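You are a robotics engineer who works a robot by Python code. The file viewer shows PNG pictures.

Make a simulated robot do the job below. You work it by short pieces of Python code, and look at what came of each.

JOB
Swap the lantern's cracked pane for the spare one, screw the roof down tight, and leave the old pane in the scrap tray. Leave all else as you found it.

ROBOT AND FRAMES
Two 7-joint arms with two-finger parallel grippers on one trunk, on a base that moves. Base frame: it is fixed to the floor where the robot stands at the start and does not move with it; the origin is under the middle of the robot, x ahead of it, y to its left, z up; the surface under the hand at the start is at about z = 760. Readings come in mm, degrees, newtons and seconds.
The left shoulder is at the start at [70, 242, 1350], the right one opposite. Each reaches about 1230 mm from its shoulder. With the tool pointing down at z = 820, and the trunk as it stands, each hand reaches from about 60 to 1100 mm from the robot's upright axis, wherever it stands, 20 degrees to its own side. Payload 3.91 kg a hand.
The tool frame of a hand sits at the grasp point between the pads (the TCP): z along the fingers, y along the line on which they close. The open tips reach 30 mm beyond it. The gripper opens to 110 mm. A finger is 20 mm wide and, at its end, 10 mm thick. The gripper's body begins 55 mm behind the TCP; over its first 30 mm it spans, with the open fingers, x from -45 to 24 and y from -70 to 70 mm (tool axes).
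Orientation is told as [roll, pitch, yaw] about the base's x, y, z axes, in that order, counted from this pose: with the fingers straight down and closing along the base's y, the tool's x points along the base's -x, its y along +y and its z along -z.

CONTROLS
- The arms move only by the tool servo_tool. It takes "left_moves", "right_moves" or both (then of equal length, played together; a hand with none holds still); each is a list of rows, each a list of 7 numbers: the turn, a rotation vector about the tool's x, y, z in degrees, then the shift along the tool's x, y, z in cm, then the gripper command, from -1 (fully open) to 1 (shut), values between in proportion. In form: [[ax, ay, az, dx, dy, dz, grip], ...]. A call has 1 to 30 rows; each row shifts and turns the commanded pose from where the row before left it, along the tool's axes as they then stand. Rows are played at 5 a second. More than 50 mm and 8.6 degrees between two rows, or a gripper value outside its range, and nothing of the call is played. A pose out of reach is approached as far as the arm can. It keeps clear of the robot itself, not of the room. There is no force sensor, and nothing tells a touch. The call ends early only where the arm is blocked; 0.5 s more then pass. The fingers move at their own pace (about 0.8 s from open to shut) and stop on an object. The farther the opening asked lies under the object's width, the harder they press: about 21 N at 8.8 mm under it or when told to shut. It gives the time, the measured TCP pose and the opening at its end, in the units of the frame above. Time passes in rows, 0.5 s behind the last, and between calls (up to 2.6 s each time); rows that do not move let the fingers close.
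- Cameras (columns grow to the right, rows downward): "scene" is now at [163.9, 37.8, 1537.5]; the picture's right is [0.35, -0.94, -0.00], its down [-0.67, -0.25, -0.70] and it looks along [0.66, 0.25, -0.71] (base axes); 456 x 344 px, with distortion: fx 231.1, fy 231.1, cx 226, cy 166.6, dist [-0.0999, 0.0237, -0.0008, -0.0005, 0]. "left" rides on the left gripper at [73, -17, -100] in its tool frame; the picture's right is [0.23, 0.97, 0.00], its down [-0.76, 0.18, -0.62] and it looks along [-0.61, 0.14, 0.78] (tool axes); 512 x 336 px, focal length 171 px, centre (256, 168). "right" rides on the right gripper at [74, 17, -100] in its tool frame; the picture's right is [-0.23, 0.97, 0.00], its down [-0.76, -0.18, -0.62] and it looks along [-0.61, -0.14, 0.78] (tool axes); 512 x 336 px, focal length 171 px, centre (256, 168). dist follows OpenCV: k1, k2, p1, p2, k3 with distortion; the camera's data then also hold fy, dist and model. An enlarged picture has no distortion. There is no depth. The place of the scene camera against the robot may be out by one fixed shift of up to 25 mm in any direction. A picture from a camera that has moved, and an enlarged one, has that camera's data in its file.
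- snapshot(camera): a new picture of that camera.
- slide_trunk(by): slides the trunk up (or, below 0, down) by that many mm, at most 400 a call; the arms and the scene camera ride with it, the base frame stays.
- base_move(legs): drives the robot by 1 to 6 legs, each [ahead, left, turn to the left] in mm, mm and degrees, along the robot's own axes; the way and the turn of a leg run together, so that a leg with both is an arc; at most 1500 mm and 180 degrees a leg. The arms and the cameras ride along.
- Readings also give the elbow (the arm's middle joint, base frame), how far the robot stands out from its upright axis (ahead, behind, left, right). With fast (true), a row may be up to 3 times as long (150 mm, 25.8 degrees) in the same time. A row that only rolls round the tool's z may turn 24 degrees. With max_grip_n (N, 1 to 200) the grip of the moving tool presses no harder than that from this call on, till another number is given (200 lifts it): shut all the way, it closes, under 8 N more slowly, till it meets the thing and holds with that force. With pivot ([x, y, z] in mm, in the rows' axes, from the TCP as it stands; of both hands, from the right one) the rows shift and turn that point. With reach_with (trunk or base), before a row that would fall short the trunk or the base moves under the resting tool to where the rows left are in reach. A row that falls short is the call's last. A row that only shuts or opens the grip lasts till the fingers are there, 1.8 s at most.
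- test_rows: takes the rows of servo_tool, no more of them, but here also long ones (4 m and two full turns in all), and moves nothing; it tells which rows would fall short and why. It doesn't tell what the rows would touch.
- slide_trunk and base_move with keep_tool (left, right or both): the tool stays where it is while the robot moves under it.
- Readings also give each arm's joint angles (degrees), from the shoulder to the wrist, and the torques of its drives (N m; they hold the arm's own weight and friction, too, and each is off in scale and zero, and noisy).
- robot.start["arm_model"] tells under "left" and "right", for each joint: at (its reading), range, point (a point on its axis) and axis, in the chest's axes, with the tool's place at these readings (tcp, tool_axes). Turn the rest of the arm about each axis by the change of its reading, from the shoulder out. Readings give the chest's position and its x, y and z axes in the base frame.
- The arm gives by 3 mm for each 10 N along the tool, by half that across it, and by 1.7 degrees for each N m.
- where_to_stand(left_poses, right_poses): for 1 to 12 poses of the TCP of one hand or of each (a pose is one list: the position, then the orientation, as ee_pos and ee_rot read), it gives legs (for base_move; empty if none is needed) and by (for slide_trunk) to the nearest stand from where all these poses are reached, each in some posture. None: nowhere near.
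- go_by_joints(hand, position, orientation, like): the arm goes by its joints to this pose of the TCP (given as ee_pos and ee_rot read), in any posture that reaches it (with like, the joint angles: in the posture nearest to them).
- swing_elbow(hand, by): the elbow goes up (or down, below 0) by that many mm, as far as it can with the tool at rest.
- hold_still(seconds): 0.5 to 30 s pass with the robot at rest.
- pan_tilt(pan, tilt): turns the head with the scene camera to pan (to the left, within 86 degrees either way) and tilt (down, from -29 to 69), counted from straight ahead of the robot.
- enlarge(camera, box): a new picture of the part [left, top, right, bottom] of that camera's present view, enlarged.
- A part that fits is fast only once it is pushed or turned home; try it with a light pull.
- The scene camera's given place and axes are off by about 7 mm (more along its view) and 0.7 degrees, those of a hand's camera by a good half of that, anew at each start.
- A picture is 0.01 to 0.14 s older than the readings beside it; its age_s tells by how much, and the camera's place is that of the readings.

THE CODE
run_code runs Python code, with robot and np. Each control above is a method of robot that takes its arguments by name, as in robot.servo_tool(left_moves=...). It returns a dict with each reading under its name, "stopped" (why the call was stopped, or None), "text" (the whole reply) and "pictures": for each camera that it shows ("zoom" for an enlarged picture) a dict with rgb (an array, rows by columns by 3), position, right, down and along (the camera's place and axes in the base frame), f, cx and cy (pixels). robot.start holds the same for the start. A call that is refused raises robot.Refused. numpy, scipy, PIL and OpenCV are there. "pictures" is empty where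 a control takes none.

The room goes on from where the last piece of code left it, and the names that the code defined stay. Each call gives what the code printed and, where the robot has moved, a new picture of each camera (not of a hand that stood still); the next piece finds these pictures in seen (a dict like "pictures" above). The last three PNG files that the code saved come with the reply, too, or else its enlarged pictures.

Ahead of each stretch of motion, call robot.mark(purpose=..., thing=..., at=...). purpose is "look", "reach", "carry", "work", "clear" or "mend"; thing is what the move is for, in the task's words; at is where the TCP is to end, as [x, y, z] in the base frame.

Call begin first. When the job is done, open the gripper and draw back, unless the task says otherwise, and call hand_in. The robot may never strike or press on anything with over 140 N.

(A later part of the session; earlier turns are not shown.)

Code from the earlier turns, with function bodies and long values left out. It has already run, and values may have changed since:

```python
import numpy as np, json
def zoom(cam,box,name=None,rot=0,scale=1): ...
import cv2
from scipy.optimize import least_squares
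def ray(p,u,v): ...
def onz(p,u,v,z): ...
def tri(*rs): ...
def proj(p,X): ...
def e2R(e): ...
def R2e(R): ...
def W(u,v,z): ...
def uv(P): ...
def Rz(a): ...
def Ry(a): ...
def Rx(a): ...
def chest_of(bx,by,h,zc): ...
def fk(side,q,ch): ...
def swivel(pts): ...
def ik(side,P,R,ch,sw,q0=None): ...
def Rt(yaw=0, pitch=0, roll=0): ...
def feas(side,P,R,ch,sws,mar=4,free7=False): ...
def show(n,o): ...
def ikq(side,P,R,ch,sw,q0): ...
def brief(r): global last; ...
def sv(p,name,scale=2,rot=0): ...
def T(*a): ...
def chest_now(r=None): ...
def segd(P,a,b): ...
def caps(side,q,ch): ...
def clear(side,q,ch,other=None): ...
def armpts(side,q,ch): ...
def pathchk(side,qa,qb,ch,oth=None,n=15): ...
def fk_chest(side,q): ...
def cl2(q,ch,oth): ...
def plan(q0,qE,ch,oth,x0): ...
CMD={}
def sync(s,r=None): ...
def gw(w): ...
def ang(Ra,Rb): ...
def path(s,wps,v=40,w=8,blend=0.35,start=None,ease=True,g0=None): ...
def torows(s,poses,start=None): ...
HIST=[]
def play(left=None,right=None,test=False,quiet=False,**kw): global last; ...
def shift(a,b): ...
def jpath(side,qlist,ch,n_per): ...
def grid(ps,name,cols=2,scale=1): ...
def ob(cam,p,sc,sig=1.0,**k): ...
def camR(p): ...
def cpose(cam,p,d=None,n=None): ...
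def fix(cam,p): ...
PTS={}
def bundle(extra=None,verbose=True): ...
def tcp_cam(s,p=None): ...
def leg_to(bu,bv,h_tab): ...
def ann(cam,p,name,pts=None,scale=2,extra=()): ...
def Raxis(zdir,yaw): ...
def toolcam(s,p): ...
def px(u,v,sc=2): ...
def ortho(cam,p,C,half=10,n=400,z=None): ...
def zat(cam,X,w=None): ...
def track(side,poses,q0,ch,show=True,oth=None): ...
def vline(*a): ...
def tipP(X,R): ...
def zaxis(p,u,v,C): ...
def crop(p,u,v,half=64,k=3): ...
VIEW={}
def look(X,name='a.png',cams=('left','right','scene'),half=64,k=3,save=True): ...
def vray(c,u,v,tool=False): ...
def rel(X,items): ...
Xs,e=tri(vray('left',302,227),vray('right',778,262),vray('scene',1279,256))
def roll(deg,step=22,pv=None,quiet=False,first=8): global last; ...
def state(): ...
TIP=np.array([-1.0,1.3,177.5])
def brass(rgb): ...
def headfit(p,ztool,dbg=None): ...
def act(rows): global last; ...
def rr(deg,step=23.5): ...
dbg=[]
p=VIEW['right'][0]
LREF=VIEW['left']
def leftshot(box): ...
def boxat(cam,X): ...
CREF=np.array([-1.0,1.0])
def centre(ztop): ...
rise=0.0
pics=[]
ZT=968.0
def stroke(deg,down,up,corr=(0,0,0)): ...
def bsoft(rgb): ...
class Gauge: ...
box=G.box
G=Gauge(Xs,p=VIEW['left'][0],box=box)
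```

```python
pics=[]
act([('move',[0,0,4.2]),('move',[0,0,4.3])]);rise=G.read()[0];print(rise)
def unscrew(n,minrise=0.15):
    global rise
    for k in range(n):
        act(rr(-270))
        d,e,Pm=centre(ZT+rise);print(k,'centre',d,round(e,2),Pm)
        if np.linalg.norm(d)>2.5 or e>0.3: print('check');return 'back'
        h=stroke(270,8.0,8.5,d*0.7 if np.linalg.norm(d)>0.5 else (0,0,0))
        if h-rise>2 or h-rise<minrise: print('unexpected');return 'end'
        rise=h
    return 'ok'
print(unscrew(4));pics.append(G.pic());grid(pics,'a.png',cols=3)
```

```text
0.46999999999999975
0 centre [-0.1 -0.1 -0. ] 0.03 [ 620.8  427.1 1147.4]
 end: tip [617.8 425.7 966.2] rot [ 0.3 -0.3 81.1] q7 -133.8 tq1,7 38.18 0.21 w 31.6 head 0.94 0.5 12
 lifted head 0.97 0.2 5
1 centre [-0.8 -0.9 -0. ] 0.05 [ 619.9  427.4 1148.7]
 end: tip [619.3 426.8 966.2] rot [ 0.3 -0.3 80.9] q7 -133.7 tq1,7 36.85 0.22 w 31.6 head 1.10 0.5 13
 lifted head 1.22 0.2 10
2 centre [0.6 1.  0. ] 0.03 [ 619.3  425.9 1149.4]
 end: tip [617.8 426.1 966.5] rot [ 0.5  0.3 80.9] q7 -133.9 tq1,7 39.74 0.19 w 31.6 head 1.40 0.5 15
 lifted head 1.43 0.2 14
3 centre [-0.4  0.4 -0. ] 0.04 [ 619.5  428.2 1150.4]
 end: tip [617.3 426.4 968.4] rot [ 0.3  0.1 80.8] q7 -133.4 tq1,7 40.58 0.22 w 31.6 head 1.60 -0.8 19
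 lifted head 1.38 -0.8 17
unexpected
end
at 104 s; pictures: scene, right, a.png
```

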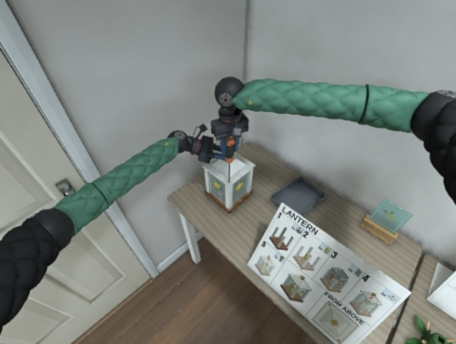

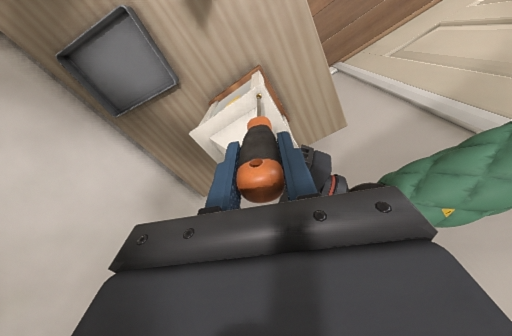

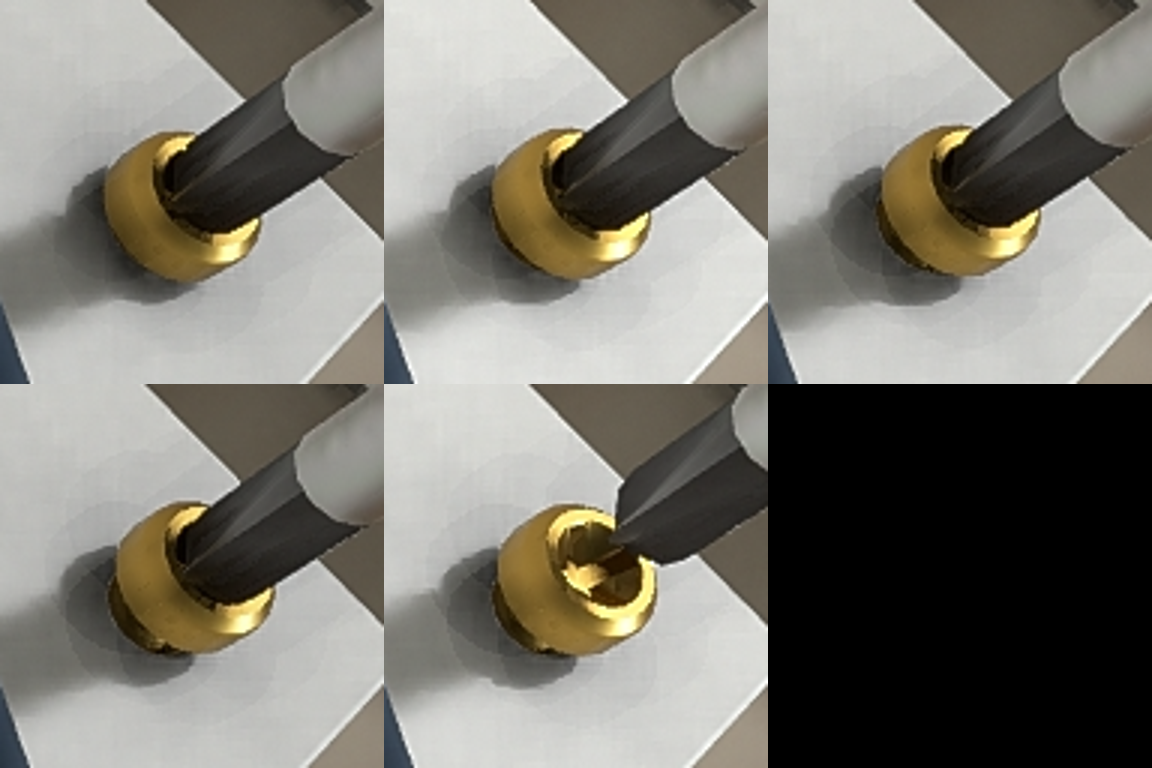

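```python
class Gauge:
    def __init__(s,X,box=None,h0=0.0,p=None):
        s.X=np.array(X,float);s.box=box or boxat('left',X);p=p or zoom('left',s.box);q=fix('left',p);s.p0=p;s.h0=h0
        s.J=(proj(q,s.X+[0,0,1])-proj(q,s.X-[0,0,1]))/2
        u,v=proj(q,s.X-[0,0,1.5]);hs=cv2.cvtColor(p['rgb'],cv2.COLOR_RGB2HSV)
        M=(brass(p['rgb'])&(hs[...,2]>95)).astype(np.uint8);M=cv2.morphologyEx(M,cv2.MORPH_CLOSE,np.ones((5,5)))
        k,lab,stt,cen=cv2.connectedComponentsWithStats(M);i=1+np.argmin([np.hypot(*(c-[u,v]))+1000*(a[4]<150) for c,a in zip(cen[1:],stt[1:])])
        m=(lab==i).astype(np.uint8);s.c=cen[i]
        hull=np.zeros_like(m);cv2.fillConvexPoly(hull,cv2.convexHull(np.argwhere(m)[:,::-1].astype(np.int32)),1)
        ring=cv2.dilate(hull,np.ones((5,5)))-cv2.erode(hull,np.ones((15,15)))
        yy,xx=np.nonzero(ring);e=s.J/np.linalg.norm(s.J);t=(xx-s.c[0])*e[0]+(yy-s.c[1])*e[1];l=np.abs(-(xx-s.c[0])*e[1]+(yy-s.c[1])*e[0])
        kk=((l>0.62*l.max())|((t<0)&(hull[yy,xx]>0)))
        s.xx,s.yy=xx[kk].astype(np.float32),yy[kk].astype(np.float32);s.T=s.feat(p['rgb'])[yy[kk],xx[kk]]
    def feat(s,rgb):
        f=rgb.astype(np.float32);return np.clip(((f[...,0]+f[...,1])/2-f[...,2]-10)/110,0,1.3)
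    def read(s,p=None):
        p=p or zoom('left',s.box);s.p=p;B=s.feat(p['rgb']);n=np.array([-s.J[1],s.J[0]])/np.linalg.norm(s.J)
        def cost(h,l):
            d=s.J*h+n*l;return float(((cv2.remap(B,(s.xx+np.float32(d[0]))[None],(s.yy+np.float32(d[1]))[None],cv2.INTER_LINEAR)[0]-s.T)**2).mean())
        c,h,l=min((cost(h,l),h,l) for h in np.arange(-14,16,.25) for l in np.arange(-8,8.1,1))
        c,h,l=min((cost(a,b),a,b) for a in h+np.arange(-.3,.31,.03) for b in l+np.arange(-1,1.1,.25))
        s.h=h;return h+s.h0,l,np.sqrt(c)*100
    def pic(s):
        u,v=s.c+s.J*(s.h+1);return crop(s.p,u,v,64,3)[0]
G=Gauge(Xs+[0,0,3],box=box)
h_first=G.read(LREF[0]);print(h_first,G.read(VIEW['left'][0]),G.read())
G.h0=-h_first[0];rise=G.read()[0];print(rise)
def unscrew(n,minrise=0.2):
    global rise
    for k in range(n):
        act(rr(-270))
        d,e,Pm=centre(ZT+rise);print(k,'centre',d,round(e,2),Pm)
        if np.linalg.norm(d)>2.5 or e>0.3: print('check');return 'back'
        h=stroke(270,8.0,8.5,d*0.5 if np.linalg.norm(d)>0.9 else (0,0,0))
        if h-rise>2 or h-rise<minrise: print('unexpected');return 'end'
        rise=h
    return 'ok'
pics=[]
if 2.0<rise<3.3: print(unscrew(4))
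pics.append(G.pic());grid(pics,'a.png',cols=3)
```

```text
(np.float64(-2.0300000000000002), np.float64(0.25), np.float64(12.371392564745152)) (np.float64(-2.16), np.float64(0.5), np.float64(10.013151294055127)) (np.float64(-0.03000000000000025), np.float64(0.0), np.float64(2.5953606764621213))
1.94
at 104 s; pictures: a.png
```

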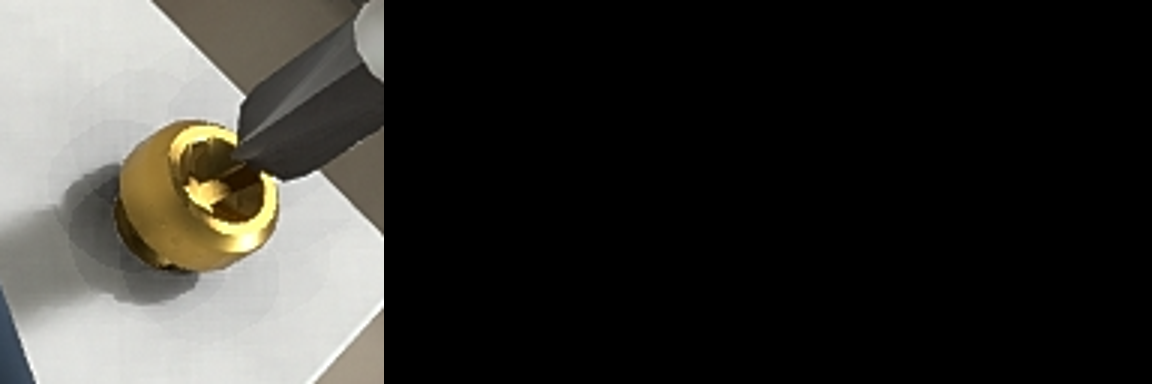

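```python
def unscrew(n,minrise=0.15,down=8.0,up=8.4):
    global rise
    for k in range(n):
        act(rr(-270))
        d,e,Pm=centre(ZT+rise);print(k,'centre',d,round(e,2),Pm)
        if np.linalg.norm(d)>2.5 or e>0.3: print('check');return 'back'
        h=stroke(270,down,up,d*0.5 if np.linalg.norm(d)>0.9 else (0,0,0))
        if h-rise>2 or h-rise<minrise: print('unexpected');return 'end'
        rise=h
    return 'ok'
pics=[];rise=2.1;G.h0=2.15
print(unscrew(4))
pics.append(G.pic());grid(pics,'a.png',cols=3)
```

```text
0 centre [ 0.5 -0.7 -0. ] 0.04 [ 620.9  426.3 1149.3]
 end: tip [617.8 426.6 966.5] rot [-0.1  0.  80.7] q7 -133.0 tq1,7 38.44 0.28 w 31.6 head 2.09 -1.0 7
 lifted head 2.15 0.8 4
unexpected
end
at 111 s; pictures: scene, a.png
```

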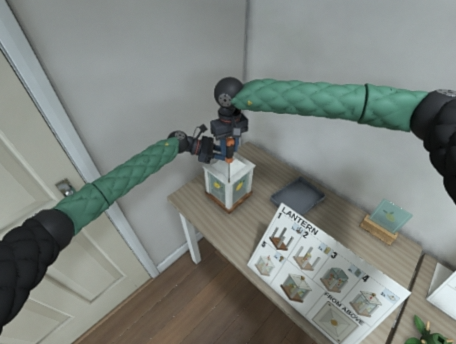

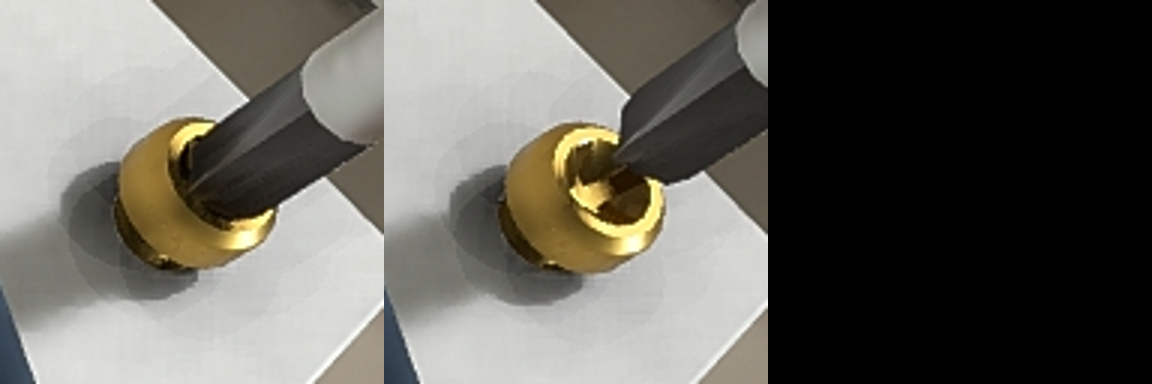

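```python
look(Xs+[0,0,1],k=5,half=50)
grid([crop(G.p0,*G.c,50,5)[0],crop(G.p,*G.c,50,5)[0],crop(LREF[0],*G.c,50,5)[0]],'b.png',cols=3)
c1=zoom('scene',[200,150,260,195]);sv(c1,'c.png')
```

```text
at 111 s; pictures: a.png, b.png, c.png
```

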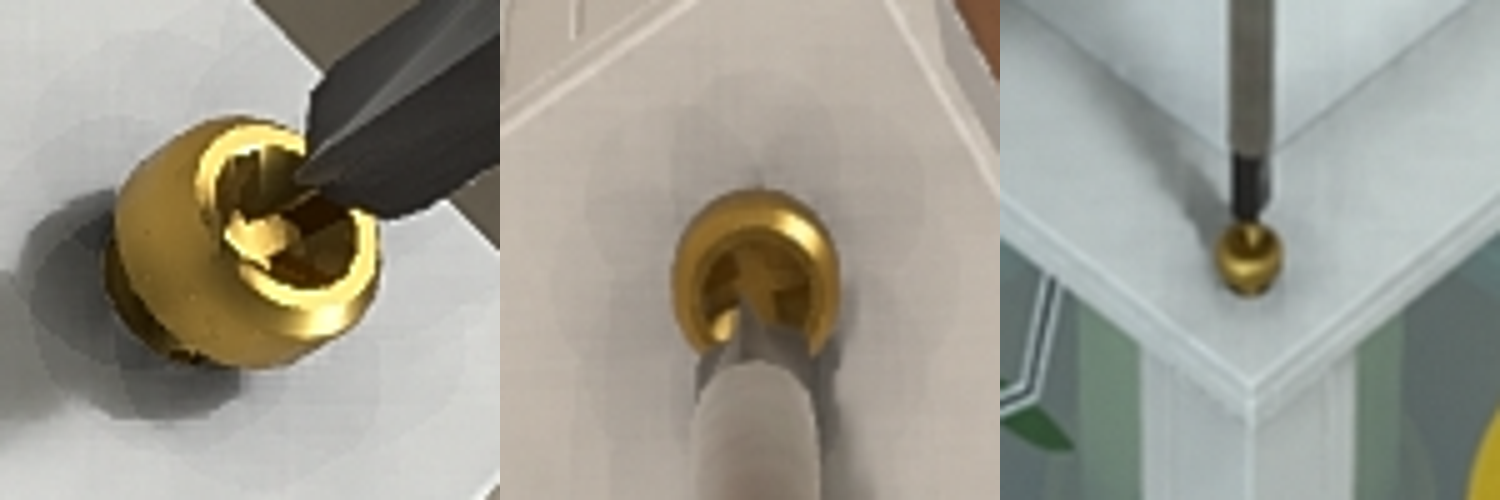

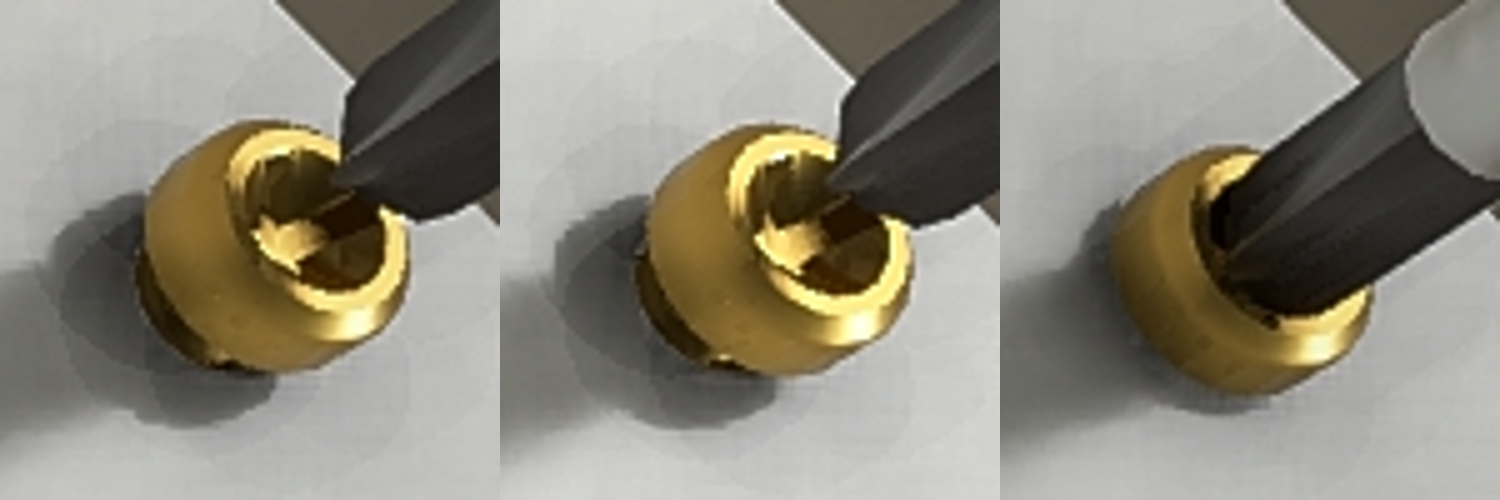

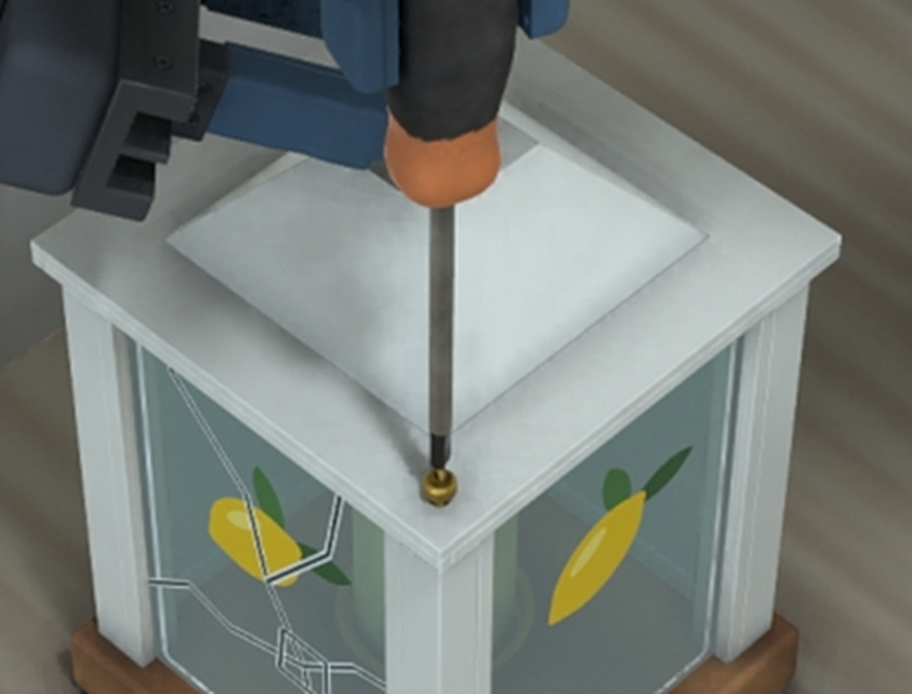

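```python
P0,Rr=CMD['right'];X0=P0+Rr@TIP;Pm,Rm=tcp_cam('right');offR=Pm+Rm@TIP-X0;print(X0,offR,R2e(Rr))
X2=np.array([725.2,582.0,967.5])+(Xs-PTS['s1'])*[1,1,0]
def tw(X,yaw,v=None):
    R=e2R([0,0,yaw]);return (np.array(X,float)-R@TIP,R,None)+((v,) if v else ())
wr=[tw(X0+[0,0,22],66),tw(W(725,305,1050),20),tw(W(778,345,1068),-40),tw(W(818,405,1045),-100),tw(X2-offR+[0,0,28],-150),tw(X2-offR+[0,0,8],-169)]
pr=path('right',wr,w=8.4);print(len(pr))
robot.mark(purpose="carry",thing="screwdriver to the far roof screw",at=list(map(float,pr[-1][0])))
play(right=pr,test=True)
play(right=pr)
look(X2,k=4);state()
```

```text
[618.9 424.9 973.5] [ 0.2  3.3 -0.3] [ 0.  0. 81.]
32
TEST 32 every row is in reach
t 117.9 stopped None
left [659.0, 513.3, 1026.7] [-0.1, 70.2, 145.8] w 31.0 uv [ 744.8  378.1 1026.7] q [48.9, 22.6, -61.4, 71.6, -60.4, 54.6, -80.4] elbow uv [ 125.  391. 1154.]
right [725.4, 582.0, 1152.4] [0.1, -0.2, -168.7] w 31.6 uv [ 823.1  432.9 1152.4] q [76.6, 22.8, -80.6, 70.0, -103.3, 89.2, 95.1] elbow uv [ 821.  -78. 1366.]
base [173.7, -205.1, 60.1] chest [185.5, -191.7, 1477.5] [1015.0, 270.0, 520.0, 510.0]
right meas-cmd [-0.1  2.8 -0.9] [-0.1  0.2  0.3]
tcp [ 726.3  582.1 1150.9] tip [725.  580.3 973.4] cam-cmd [ 0.8  3.  -2.4] yaw [   0.1   -0.2 -168.9]
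at 118 s; pictures: scene, right, a.png
```

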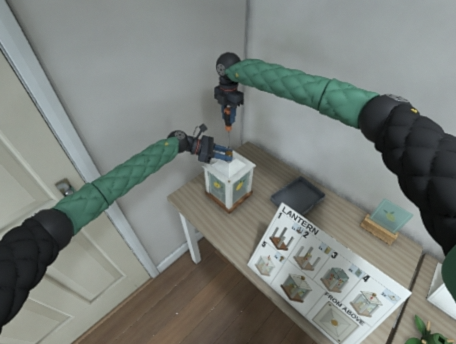

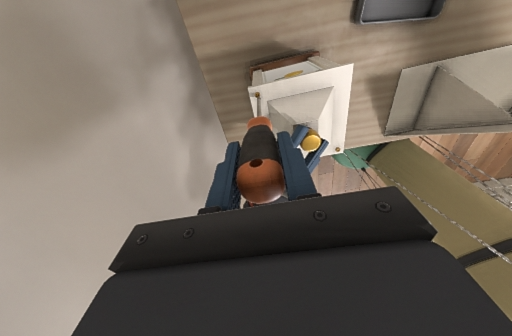

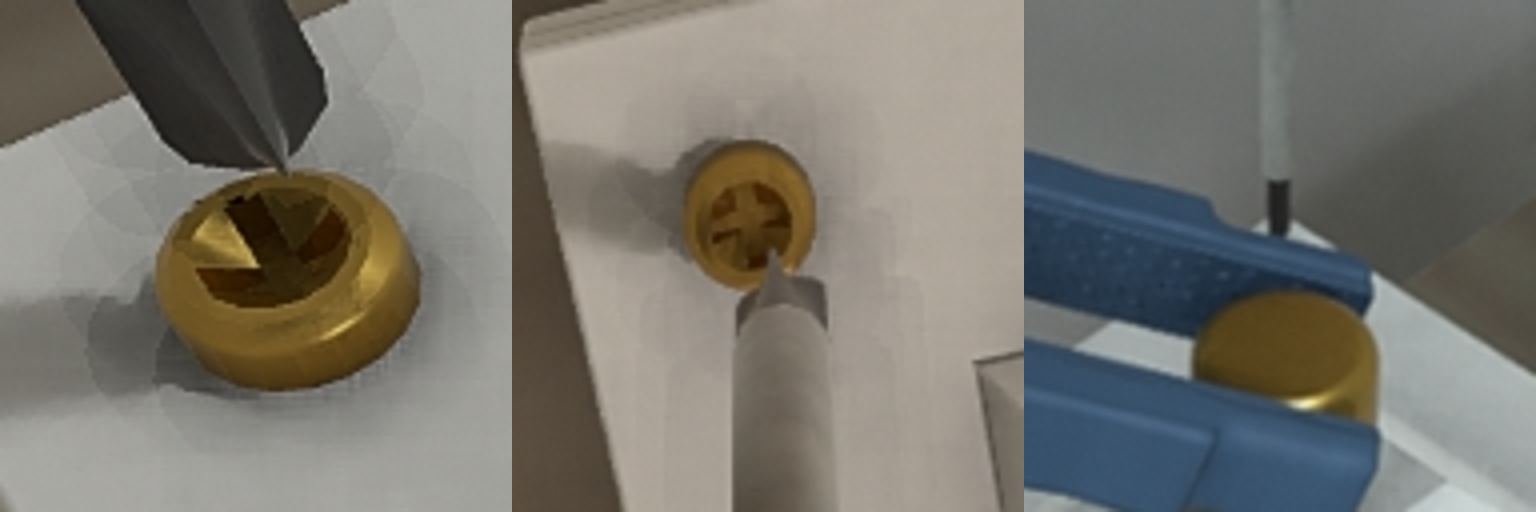

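```python
X2,e=tri(vray('left',270,245),vray('right',751,227));print(X2,e)
with np.printoptions(precision=2):
    d,res=rel(X2,[('left',(270,245),(284,172),(1,1)),('right',(751,227),(779,0),(1,0))]);print(d,res)
    print(centre(X2[2]))
dc=centre(X2[2])[0]
G=Gauge(X2);print(G.J,G.read())
c=np.r_[(-d[:2]+dc[:2])/2,0];print(c)
robot.mark(purpose="work",thing="far roof screw: seat the bit and unscrew",at=list(map(float,tcp_cam('right')[0]+c-[0,0,d[2]+3])))
if np.linalg.norm(-d[:2]-dc[:2])<1.5:
    act([('move',c+[0,0,-(d[2]-2)]),('move',[0,0,0]),('move',[0,0,-3.5]),('move',[0,0,-3.7])])
    look(X2,k=4);state();print(last['right_joint torques'],HIST[-2][1]['right_joint torques'])
```

```text
[726.7 581.5 965.7] [0.8 0.8]
[ 0.06 -1.8   4.55] [ 0.  0. -0.]
(array([ 2.02,  1.86, -0.01]), np.float64(0.03124090753077035), array([ 726.3 ,  582.12, 1150.93]))
[-1.9 -3.2] (np.float64(-2.7755575615628914e-16), np.float64(0.0), np.float64(0.857796623295525))
[1.  1.8 0. ]
at 118 s; pictures: 238_zoom.png, 240_zoom.png, 241_zoom.png
```

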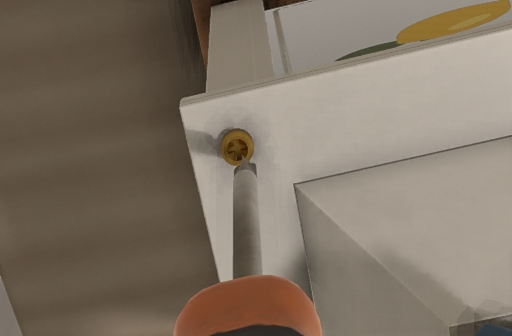

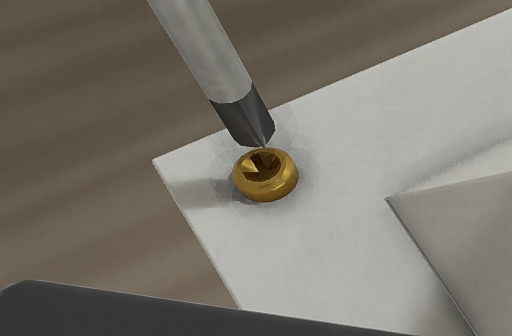

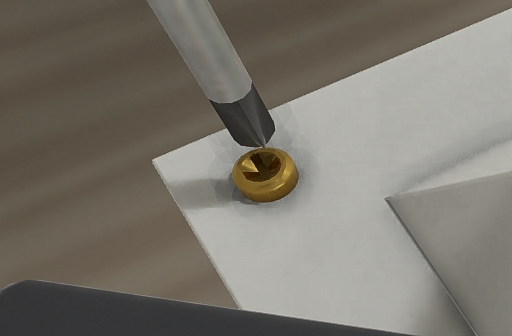

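```python
act([('move',[1.0,1.8,-3.0]),('move',[0,0,0]),('move',[0,0,-3.7]),('move',[0,0,-3.7])])
look(X2,k=4);state();print(last['right_joint torques'],HIST[-2][1]['right_joint torques'])
```

```text
tcp [ 727.1  582.7 1143.9] tip [725.7 581.  966.4] cam-cmd [0.6 1.7 1. ] yaw [   0.    -0.2 -169.3]
[51.81, 2.87, 15.41, 1.95, -0.51, -0.24, 0.04] [52.31, 2.34, 16.96, 1.98, -0.52, -0.38, 0.12]
at 119 s; pictures: scene, right, a.png
```

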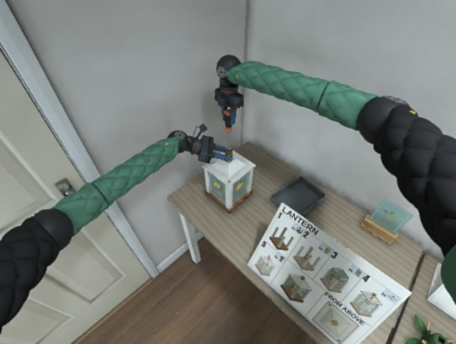

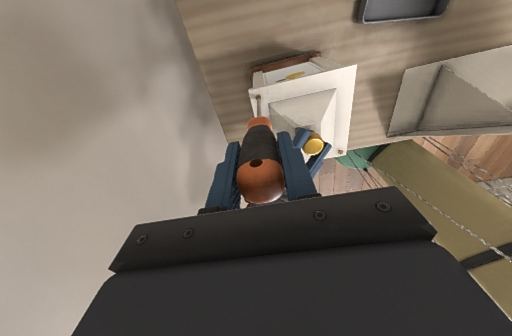

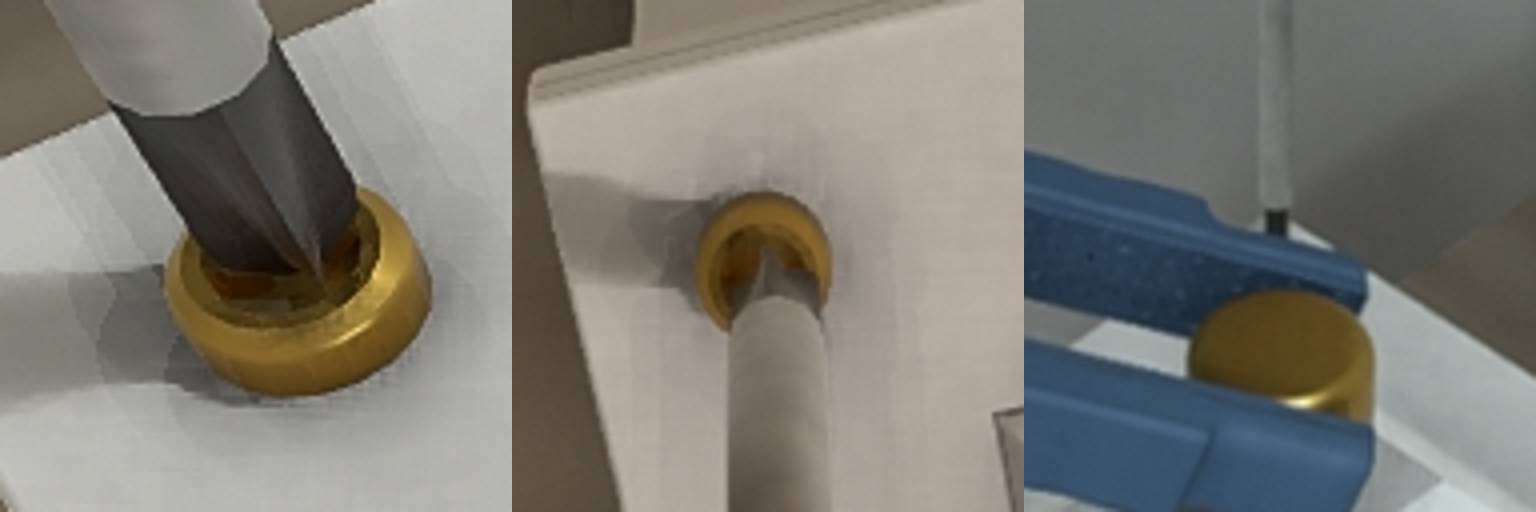

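```python
act([('move',[0.3,0.6,-2.4]),('move',[0,0,0]),('roll',4),('roll',10)]+rr(218))
look(X2,k=4);state();print(last['right_joint torques'],last['right_joint angles'],G.read())
```

```text
tcp [ 726.1  581.9 1141.6] tip [726.3 583.2 964.1] cam-cmd [-0.6  3.3  1.1] yaw [-0.3 -0.1 62.9]
[49.5, 2.42, 14.36, 0.55, -0.12, -0.16, 0.25] [81.5, 23.0, -90.5, 69.9, -96.8, 83.5, -135.7] (np.float64(0.6299999999999999), np.float64(2.5), np.float64(6.30667330974711))
at 123 s; pictures: scene, right, a.png
```

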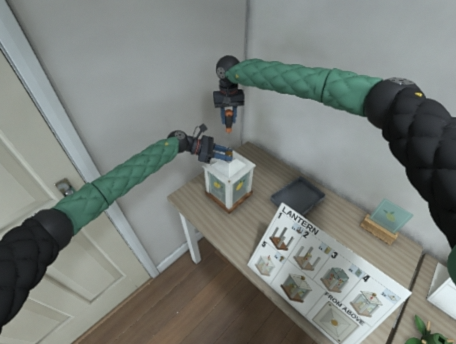

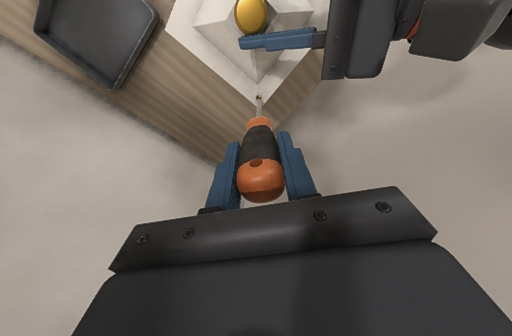

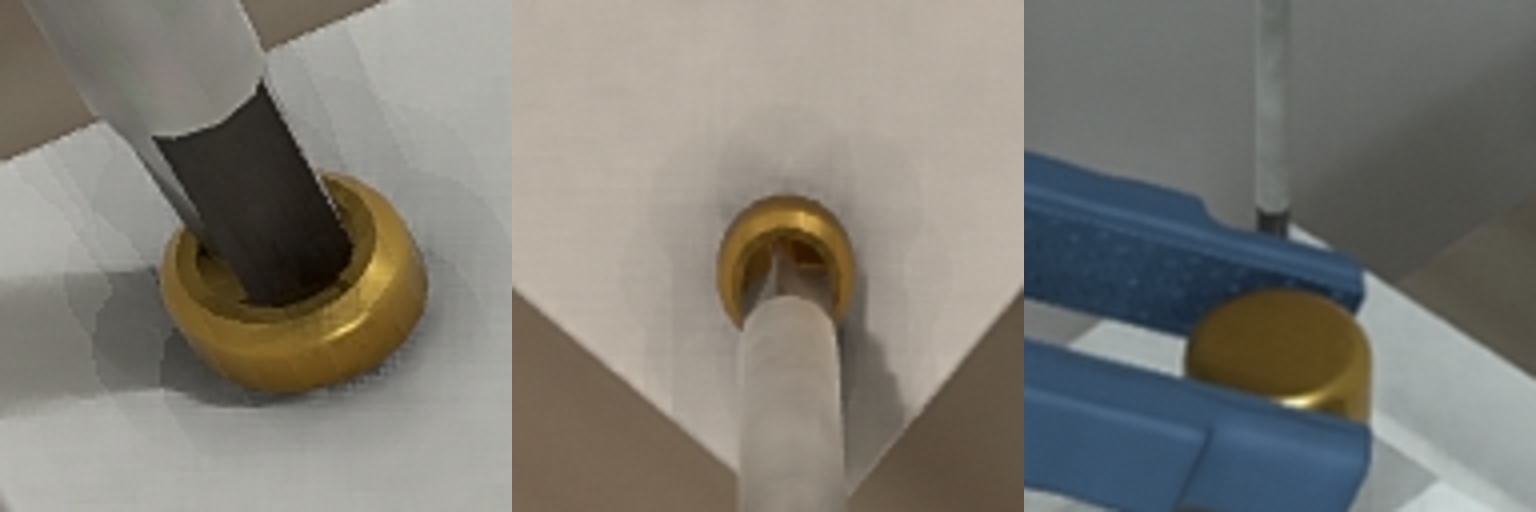

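```python
pics=[];ZT=966.5
act([('move',[0,0,4.3]),('move',[0,0,4.4])]);rise=G.read()[0];print(rise)
print(unscrew(5,down=8.3,up=8.7))
pics.append(G.pic());grid(pics,'a.png',cols=3)
```

```text
0.5599999999999996
0 centre [ 0.7 -0.6  0. ] 0.03 [ 727.3  583.9 1149. ]
 end: tip [726.1 583.5 965.6] rot [ 0.5 -0.4 63.1] q7 -135.9 tq1,7 49.85 0.41 w 31.6 head 1.09 3.2 6
 lifted head 1.19 3.2 4
1 centre [-0.4 -0.3  0. ] 0.03 [ 729.1  582.8 1149.6]
 end: tip [725.7 583.  966.1] rot [-0.  -0.4 63. ] q7 -135.5 tq1,7 48.54 0.26 w 31.6 head 1.85 3.5 6
 lifted head 1.75 3.5 5
2 centre [0.9 0.2 0. ] 0.04 [ 726.1  582.8 1150.2]
 end: tip [725.6 583.1 966.5] rot [ 0.4 -0.2 62.9] q7 -136.0 tq1,7 46.64 0.13 w 31.6 head 2.78 3.0 7
 lifted head 3.19 0.2 5
3 centre [-0.2 -0.3  0. ] 0.05 [ 727.7  583.3 1149.4]
 end: tip [726.8 582.5 966.4] rot [ 0.2 -0.1 62.9] q7 -135.9 tq1,7 48.16 0.33 w 31.6 head 4.16 0.5 8
 lifted head 3.91 -0.5 8
4 centre [ 0.6  0.3 -0. ] 0.05 [ 726.4  581.9 1150.4]
 end: tip [725.3 582.2 967.7] rot [ 0.5  0.1 62.6] q7 -135.8 tq1,7 48.17 0.21 w 31.6 head 4.38 2.8 8
 lifted head 4.03 -1.2 8
unexpected
end
at 161 s; pictures: scene, right, a.png
```

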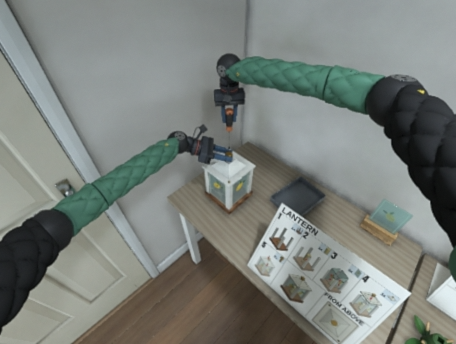

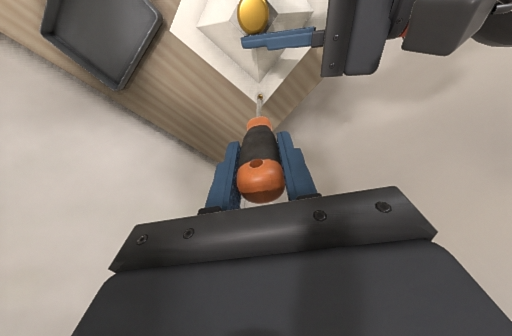

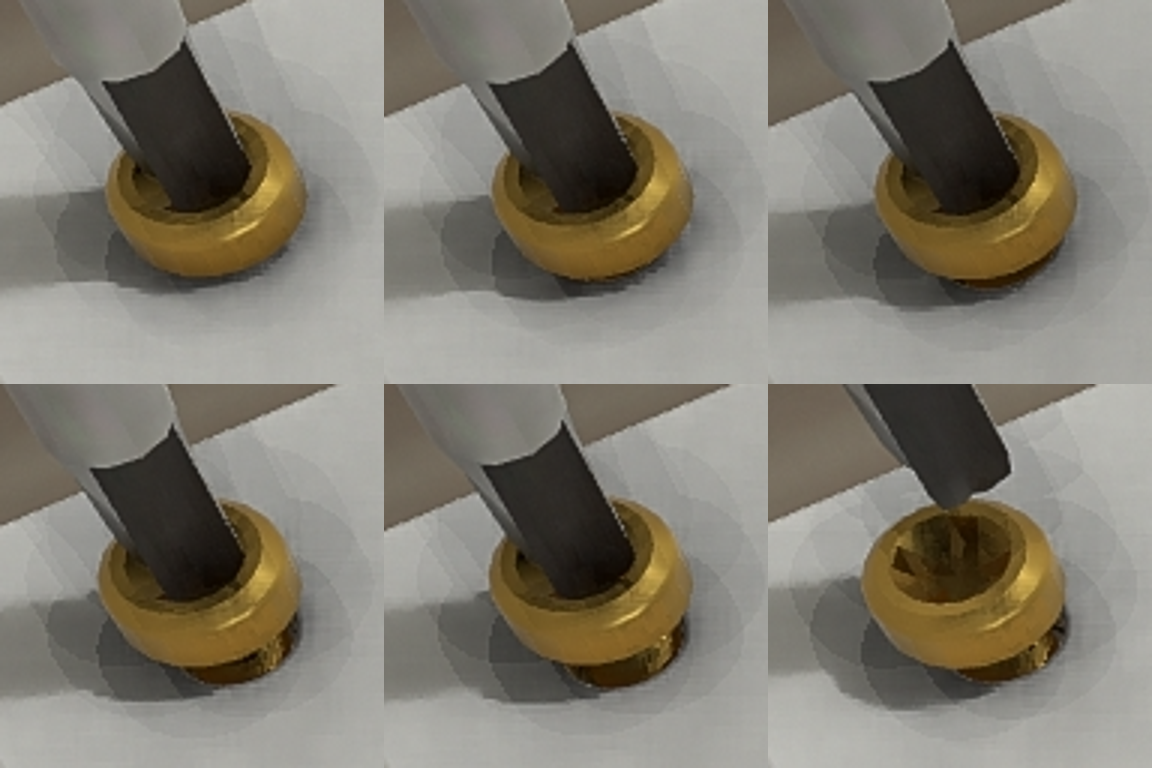

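```python
P0,Rr=CMD['right'];X0=P0+Rr@TIP
SCR2=dict(X=X0.copy(),yaw=R2e(Rr)[2])
wr=[tw(X0+[0,0,35],60),tw(W(835,380,1075),50),tw(W(800,200,1115),35),tw(W(770,20,1125),20)]
pr=path('right',wr);print(len(pr))
robot.mark(purpose="clear",thing="screwdriver, out of the way",at=list(map(float,pr[-1][0])))
play(right=pr,test=True)
play(right=pr)
e0=zoom('scene',[190,140,276,215]);e1=zoom('left',[120,100,350,250])
ROOF0=dict(cmd=CMD['left'],meas=tcp_cam('left'),s1=zat('left',Xs),s2=zat('left',X2),scene=e0,left=e1,right=zoom('right',[300,40,460,145]))
P0,Rk=CMD['left']
robot.mark(purpose="carry",thing="lantern roof",at=list(map(float,W(600,195,835))))
play(left=[(P0+[0,0,z],Rk,1) for z in (1.5,4,7,9)])
e2=zoom('scene',[190,140,276,215]);e3=zoom('left',[120,100,350,250])
grid([e0,e2],'a.png',scale=1.5);grid([e1,e3],'b.png',scale=1.4)
grid([ROOF0['s1'],ROOF0['s2'],zat('left',Xs+[0,0,8]),zat('left',X2+[0,0,8])],'c.png')
```

```text
15
TEST 15 every row is in reach
t 165.5 stopped None
left [659.8, 511.7, 1026.4] [0.0, 70.1, 146.0] w 31.0 uv [ 745.3  376.4 1026.4] q [48.8, 22.4, -61.3, 71.0, -60.2, 54.9, -80.8] elbow uv [ 125.  392. 1154.]
right [748.9, 167.4, 1300.6] [-0.3, -0.1, 19.9] w 31.6 uv [ 767.1   21.4 1300.6] q [89.9, 66.2, -87.4, 127.1, -88.9, 92.2, -78.9] elbow uv [ 892. -469. 1475.]
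base [173.7, -205.1, 60.1] chest [187.3, -196.6, 1478.1] [939.0, 270.0, 516.0, 808.0]
right meas-cmd [-2.6  2.4 -1.9] [-0.2 -0.2 -0.1]
t 166.6 stopped None
left [659.2, 511.6, 1033.2] [-0.2, 70.2, 145.7] w 31.0 uv [ 744.7  376.4 1033.2] q [49.2, 22.7, -61.3, 71.8, -60.4, 54.7, -80.0] elbow uv [ 121.  394. 1155.]
right [748.9, 167.5, 1300.6] [-0.3, -0.1, 19.9] w 31.6 uv [ 767.1   21.5 1300.6] q [89.9, 66.3, -87.4, 127.1, -88.9, 92.2, -78.9] elbow uv [ 890. -466. 1486.]
base [173.7, -205.1, 60.1] chest [187.3, -196.4, 1478.1] [939.0, 270.0, 518.0, 808.0]
left meas-cmd [-1.6  2.  -3. ] [-0.1 -0.2 -0.1]
at 167 s; pictures: scene, right, left, a.png, b.png, c.png
```

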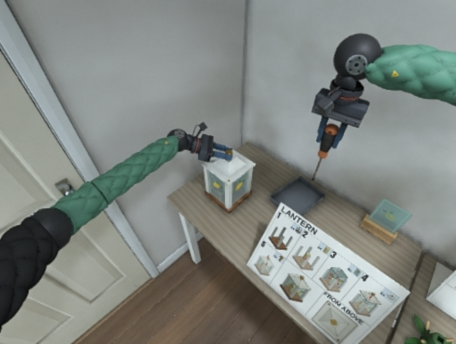

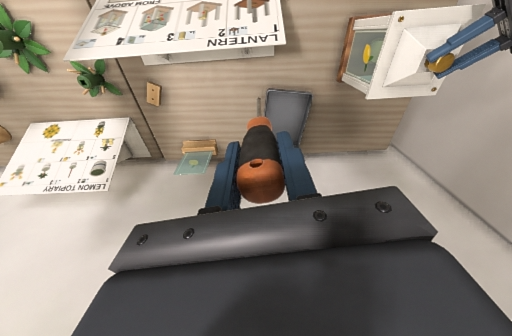

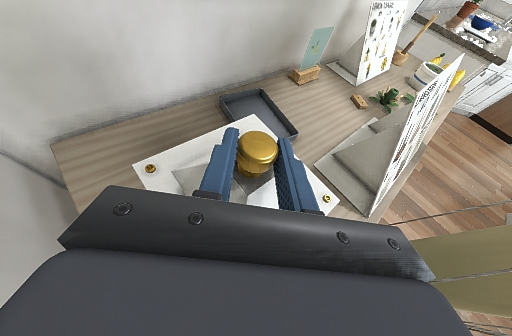

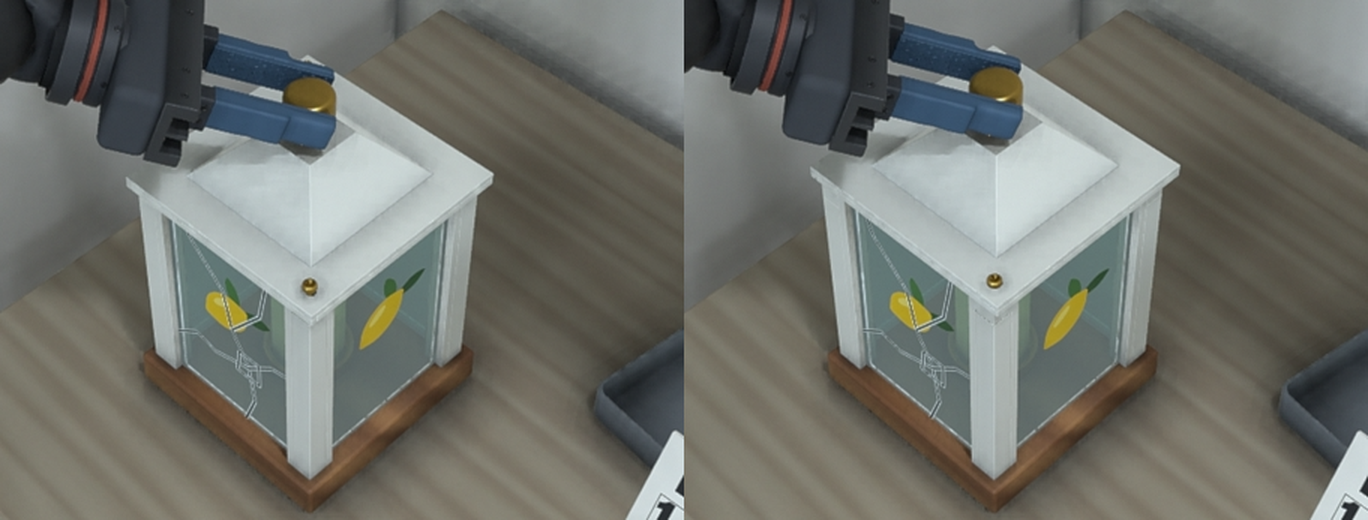

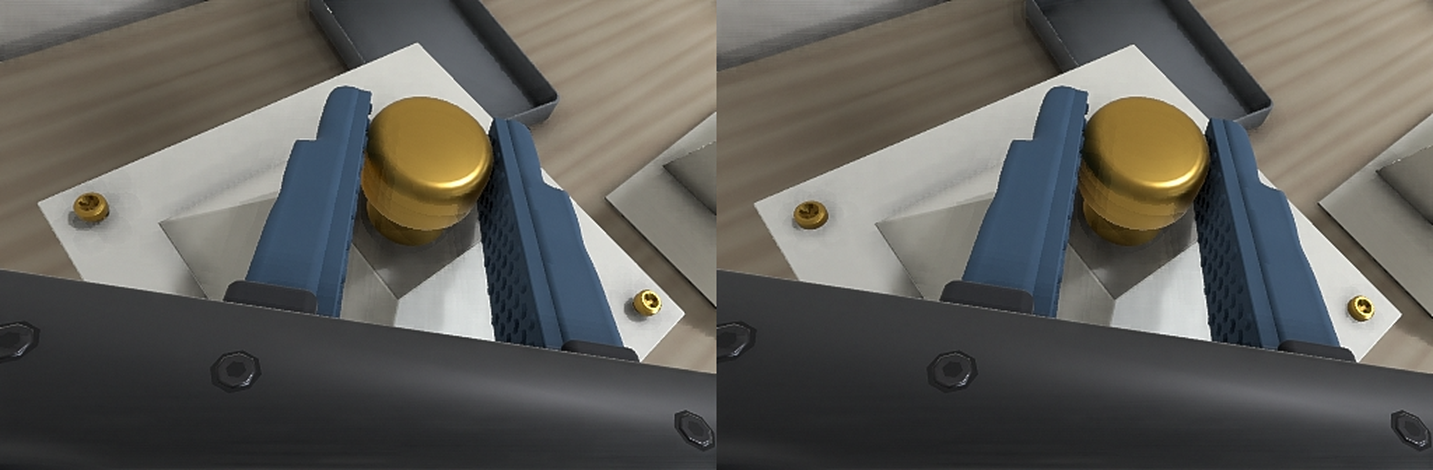

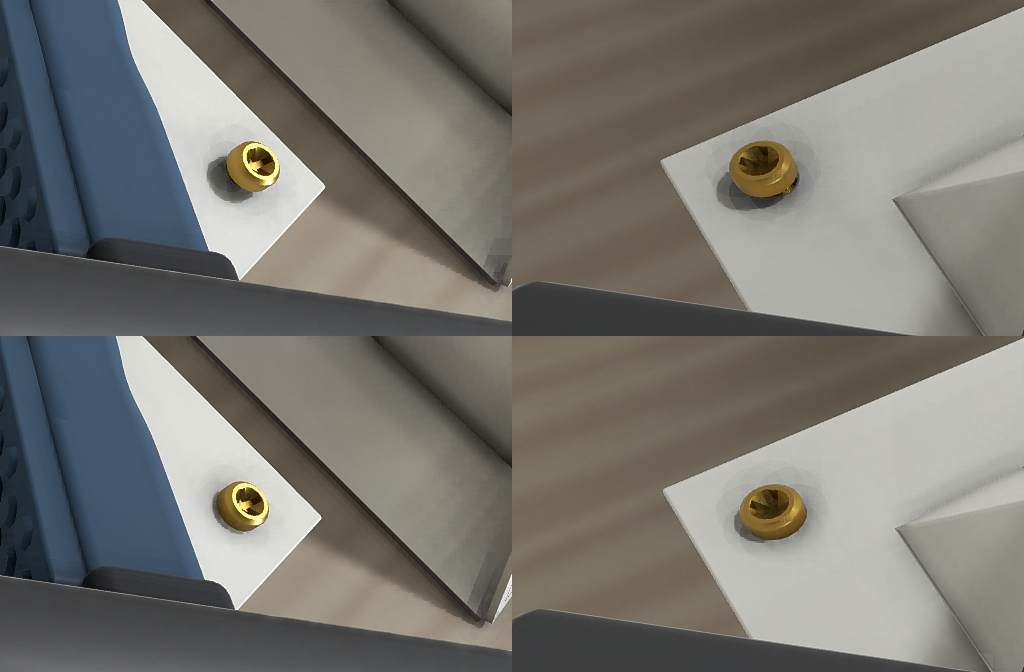

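```python
f0=zoom('scene',[160,170,320,290])
cu,cv_=612,186
pts={f'c{i}':W(cu+a*80,cv_+b*80,761) for i,(a,b) in enumerate([(-1,-1),(-1,1),(1,1),(1,-1)])}
ann('scene',f0,'a.png',pts)
f1=zoom('right',[60,0,330,120]);ann('right',f1,'b.png',pts)
print(ROOF0['meas'][0],tcp_cam('left')[0],CMD['left'][0])
```

```text
[ 658.4  513.2 1028.8] [ 659.7  512.2 1036.4] [ 660.8  509.6 1036.2]
at 167 s; pictures: a.png, b.png
```

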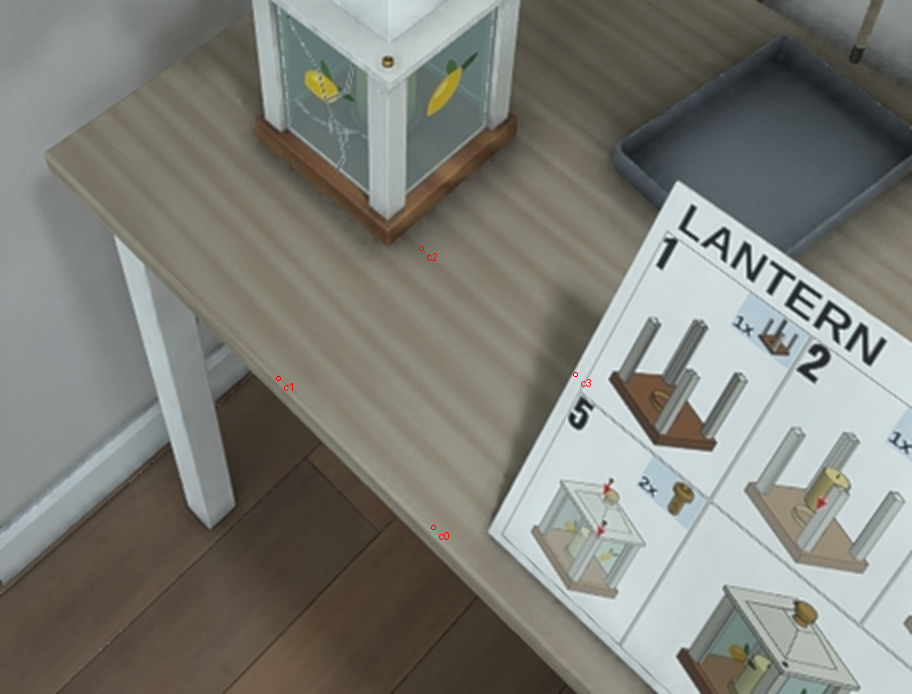

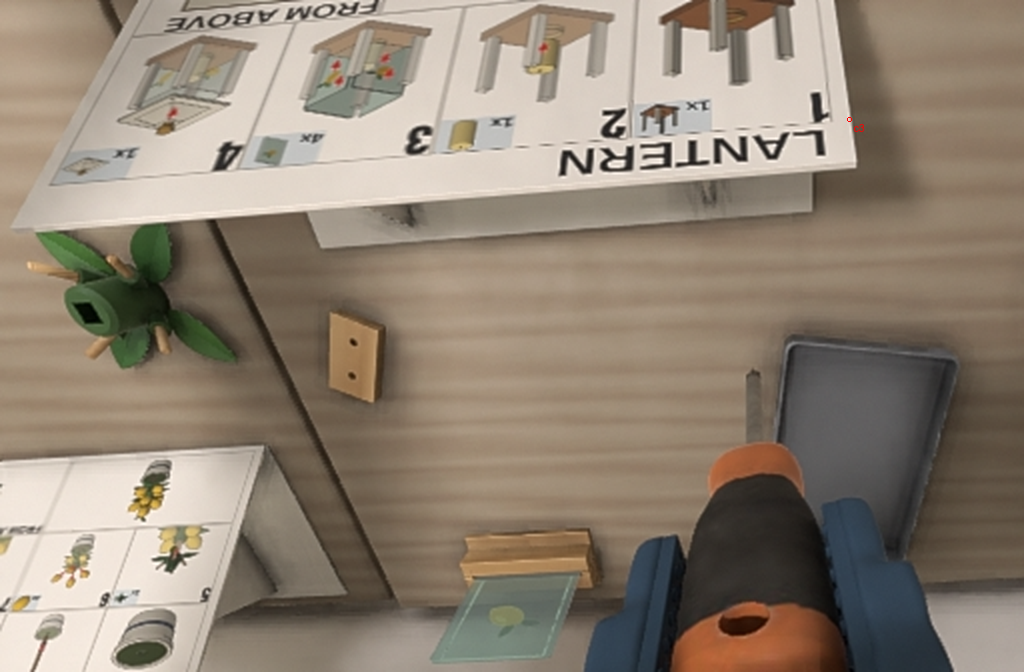

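```python
print('card corner',uv(tri(ray(fix('scene',f0),*px(678,181)),ray(fix('right',f1),*px(857,166)))[0]))
P0,Rk=CMD['left'];offL=tcp_cam('left')[0]-P0
base=ROOF0['meas'][0]-offL   # commanded pose that matches the seated roof
def roofat(u,v,dz): return base+W(u-755.4,v-366.9,dz)
robot.mark(purpose="carry",thing="lantern roof",at=list(map(float,roofat(622,185,-194))))
pl=path('left',[(roofat(755.4,366.9,40),None,None,20),(roofat(690,290,55),None,None),(roofat(612,195,40),None,None),(roofat(615,186,-40),None,None),(roofat(622,185,-150),None,None),(roofat(622,185,-183),None,None,15)],v=30)
play(left=pl,test=True)
play(left=pl)
print(tcp_cam('left')[0])
e4=zoom('left',[120,100,350,250]);e5=zoom('scene',[190,200,286,275])
grid([e3,e4],'b.png',scale=1.4);sv(e5,'a.png')
```

```text
card corner [ 708.9   76.2 1023.5]
TEST 20 every row is in reach
t 171.1 stopped None
left [562.6, 305.8, 845.8] [0.0, 70.1, 145.7] w 31.0 uv [610.6 192.8 845.8] q [29.4, 27.6, -65.2, 85.2, -66.3, 41.1, -87.7] elbow uv [  -4.  315. 1059.]
right [748.9, 167.6, 1300.6] [-0.3, -0.1, 19.9] w 31.6 uv [ 767.1   21.6 1300.6] q [89.8, 66.1, -87.5, 126.8, -89.0, 92.1, -79.1] elbow uv [ 894. -464. 1482.]
base [173.7, -205.1, 60.1] chest [183.8, -198.2, 1478.8] [710.0, 270.0, 558.0, 807.0]
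left meas-cmd [-0.7 -0.8  0.2] [-0.1 -0.1 -0.3]
[562.3 305.8 846.8]
at 171 s; pictures: scene, left, b.png, a.png
```

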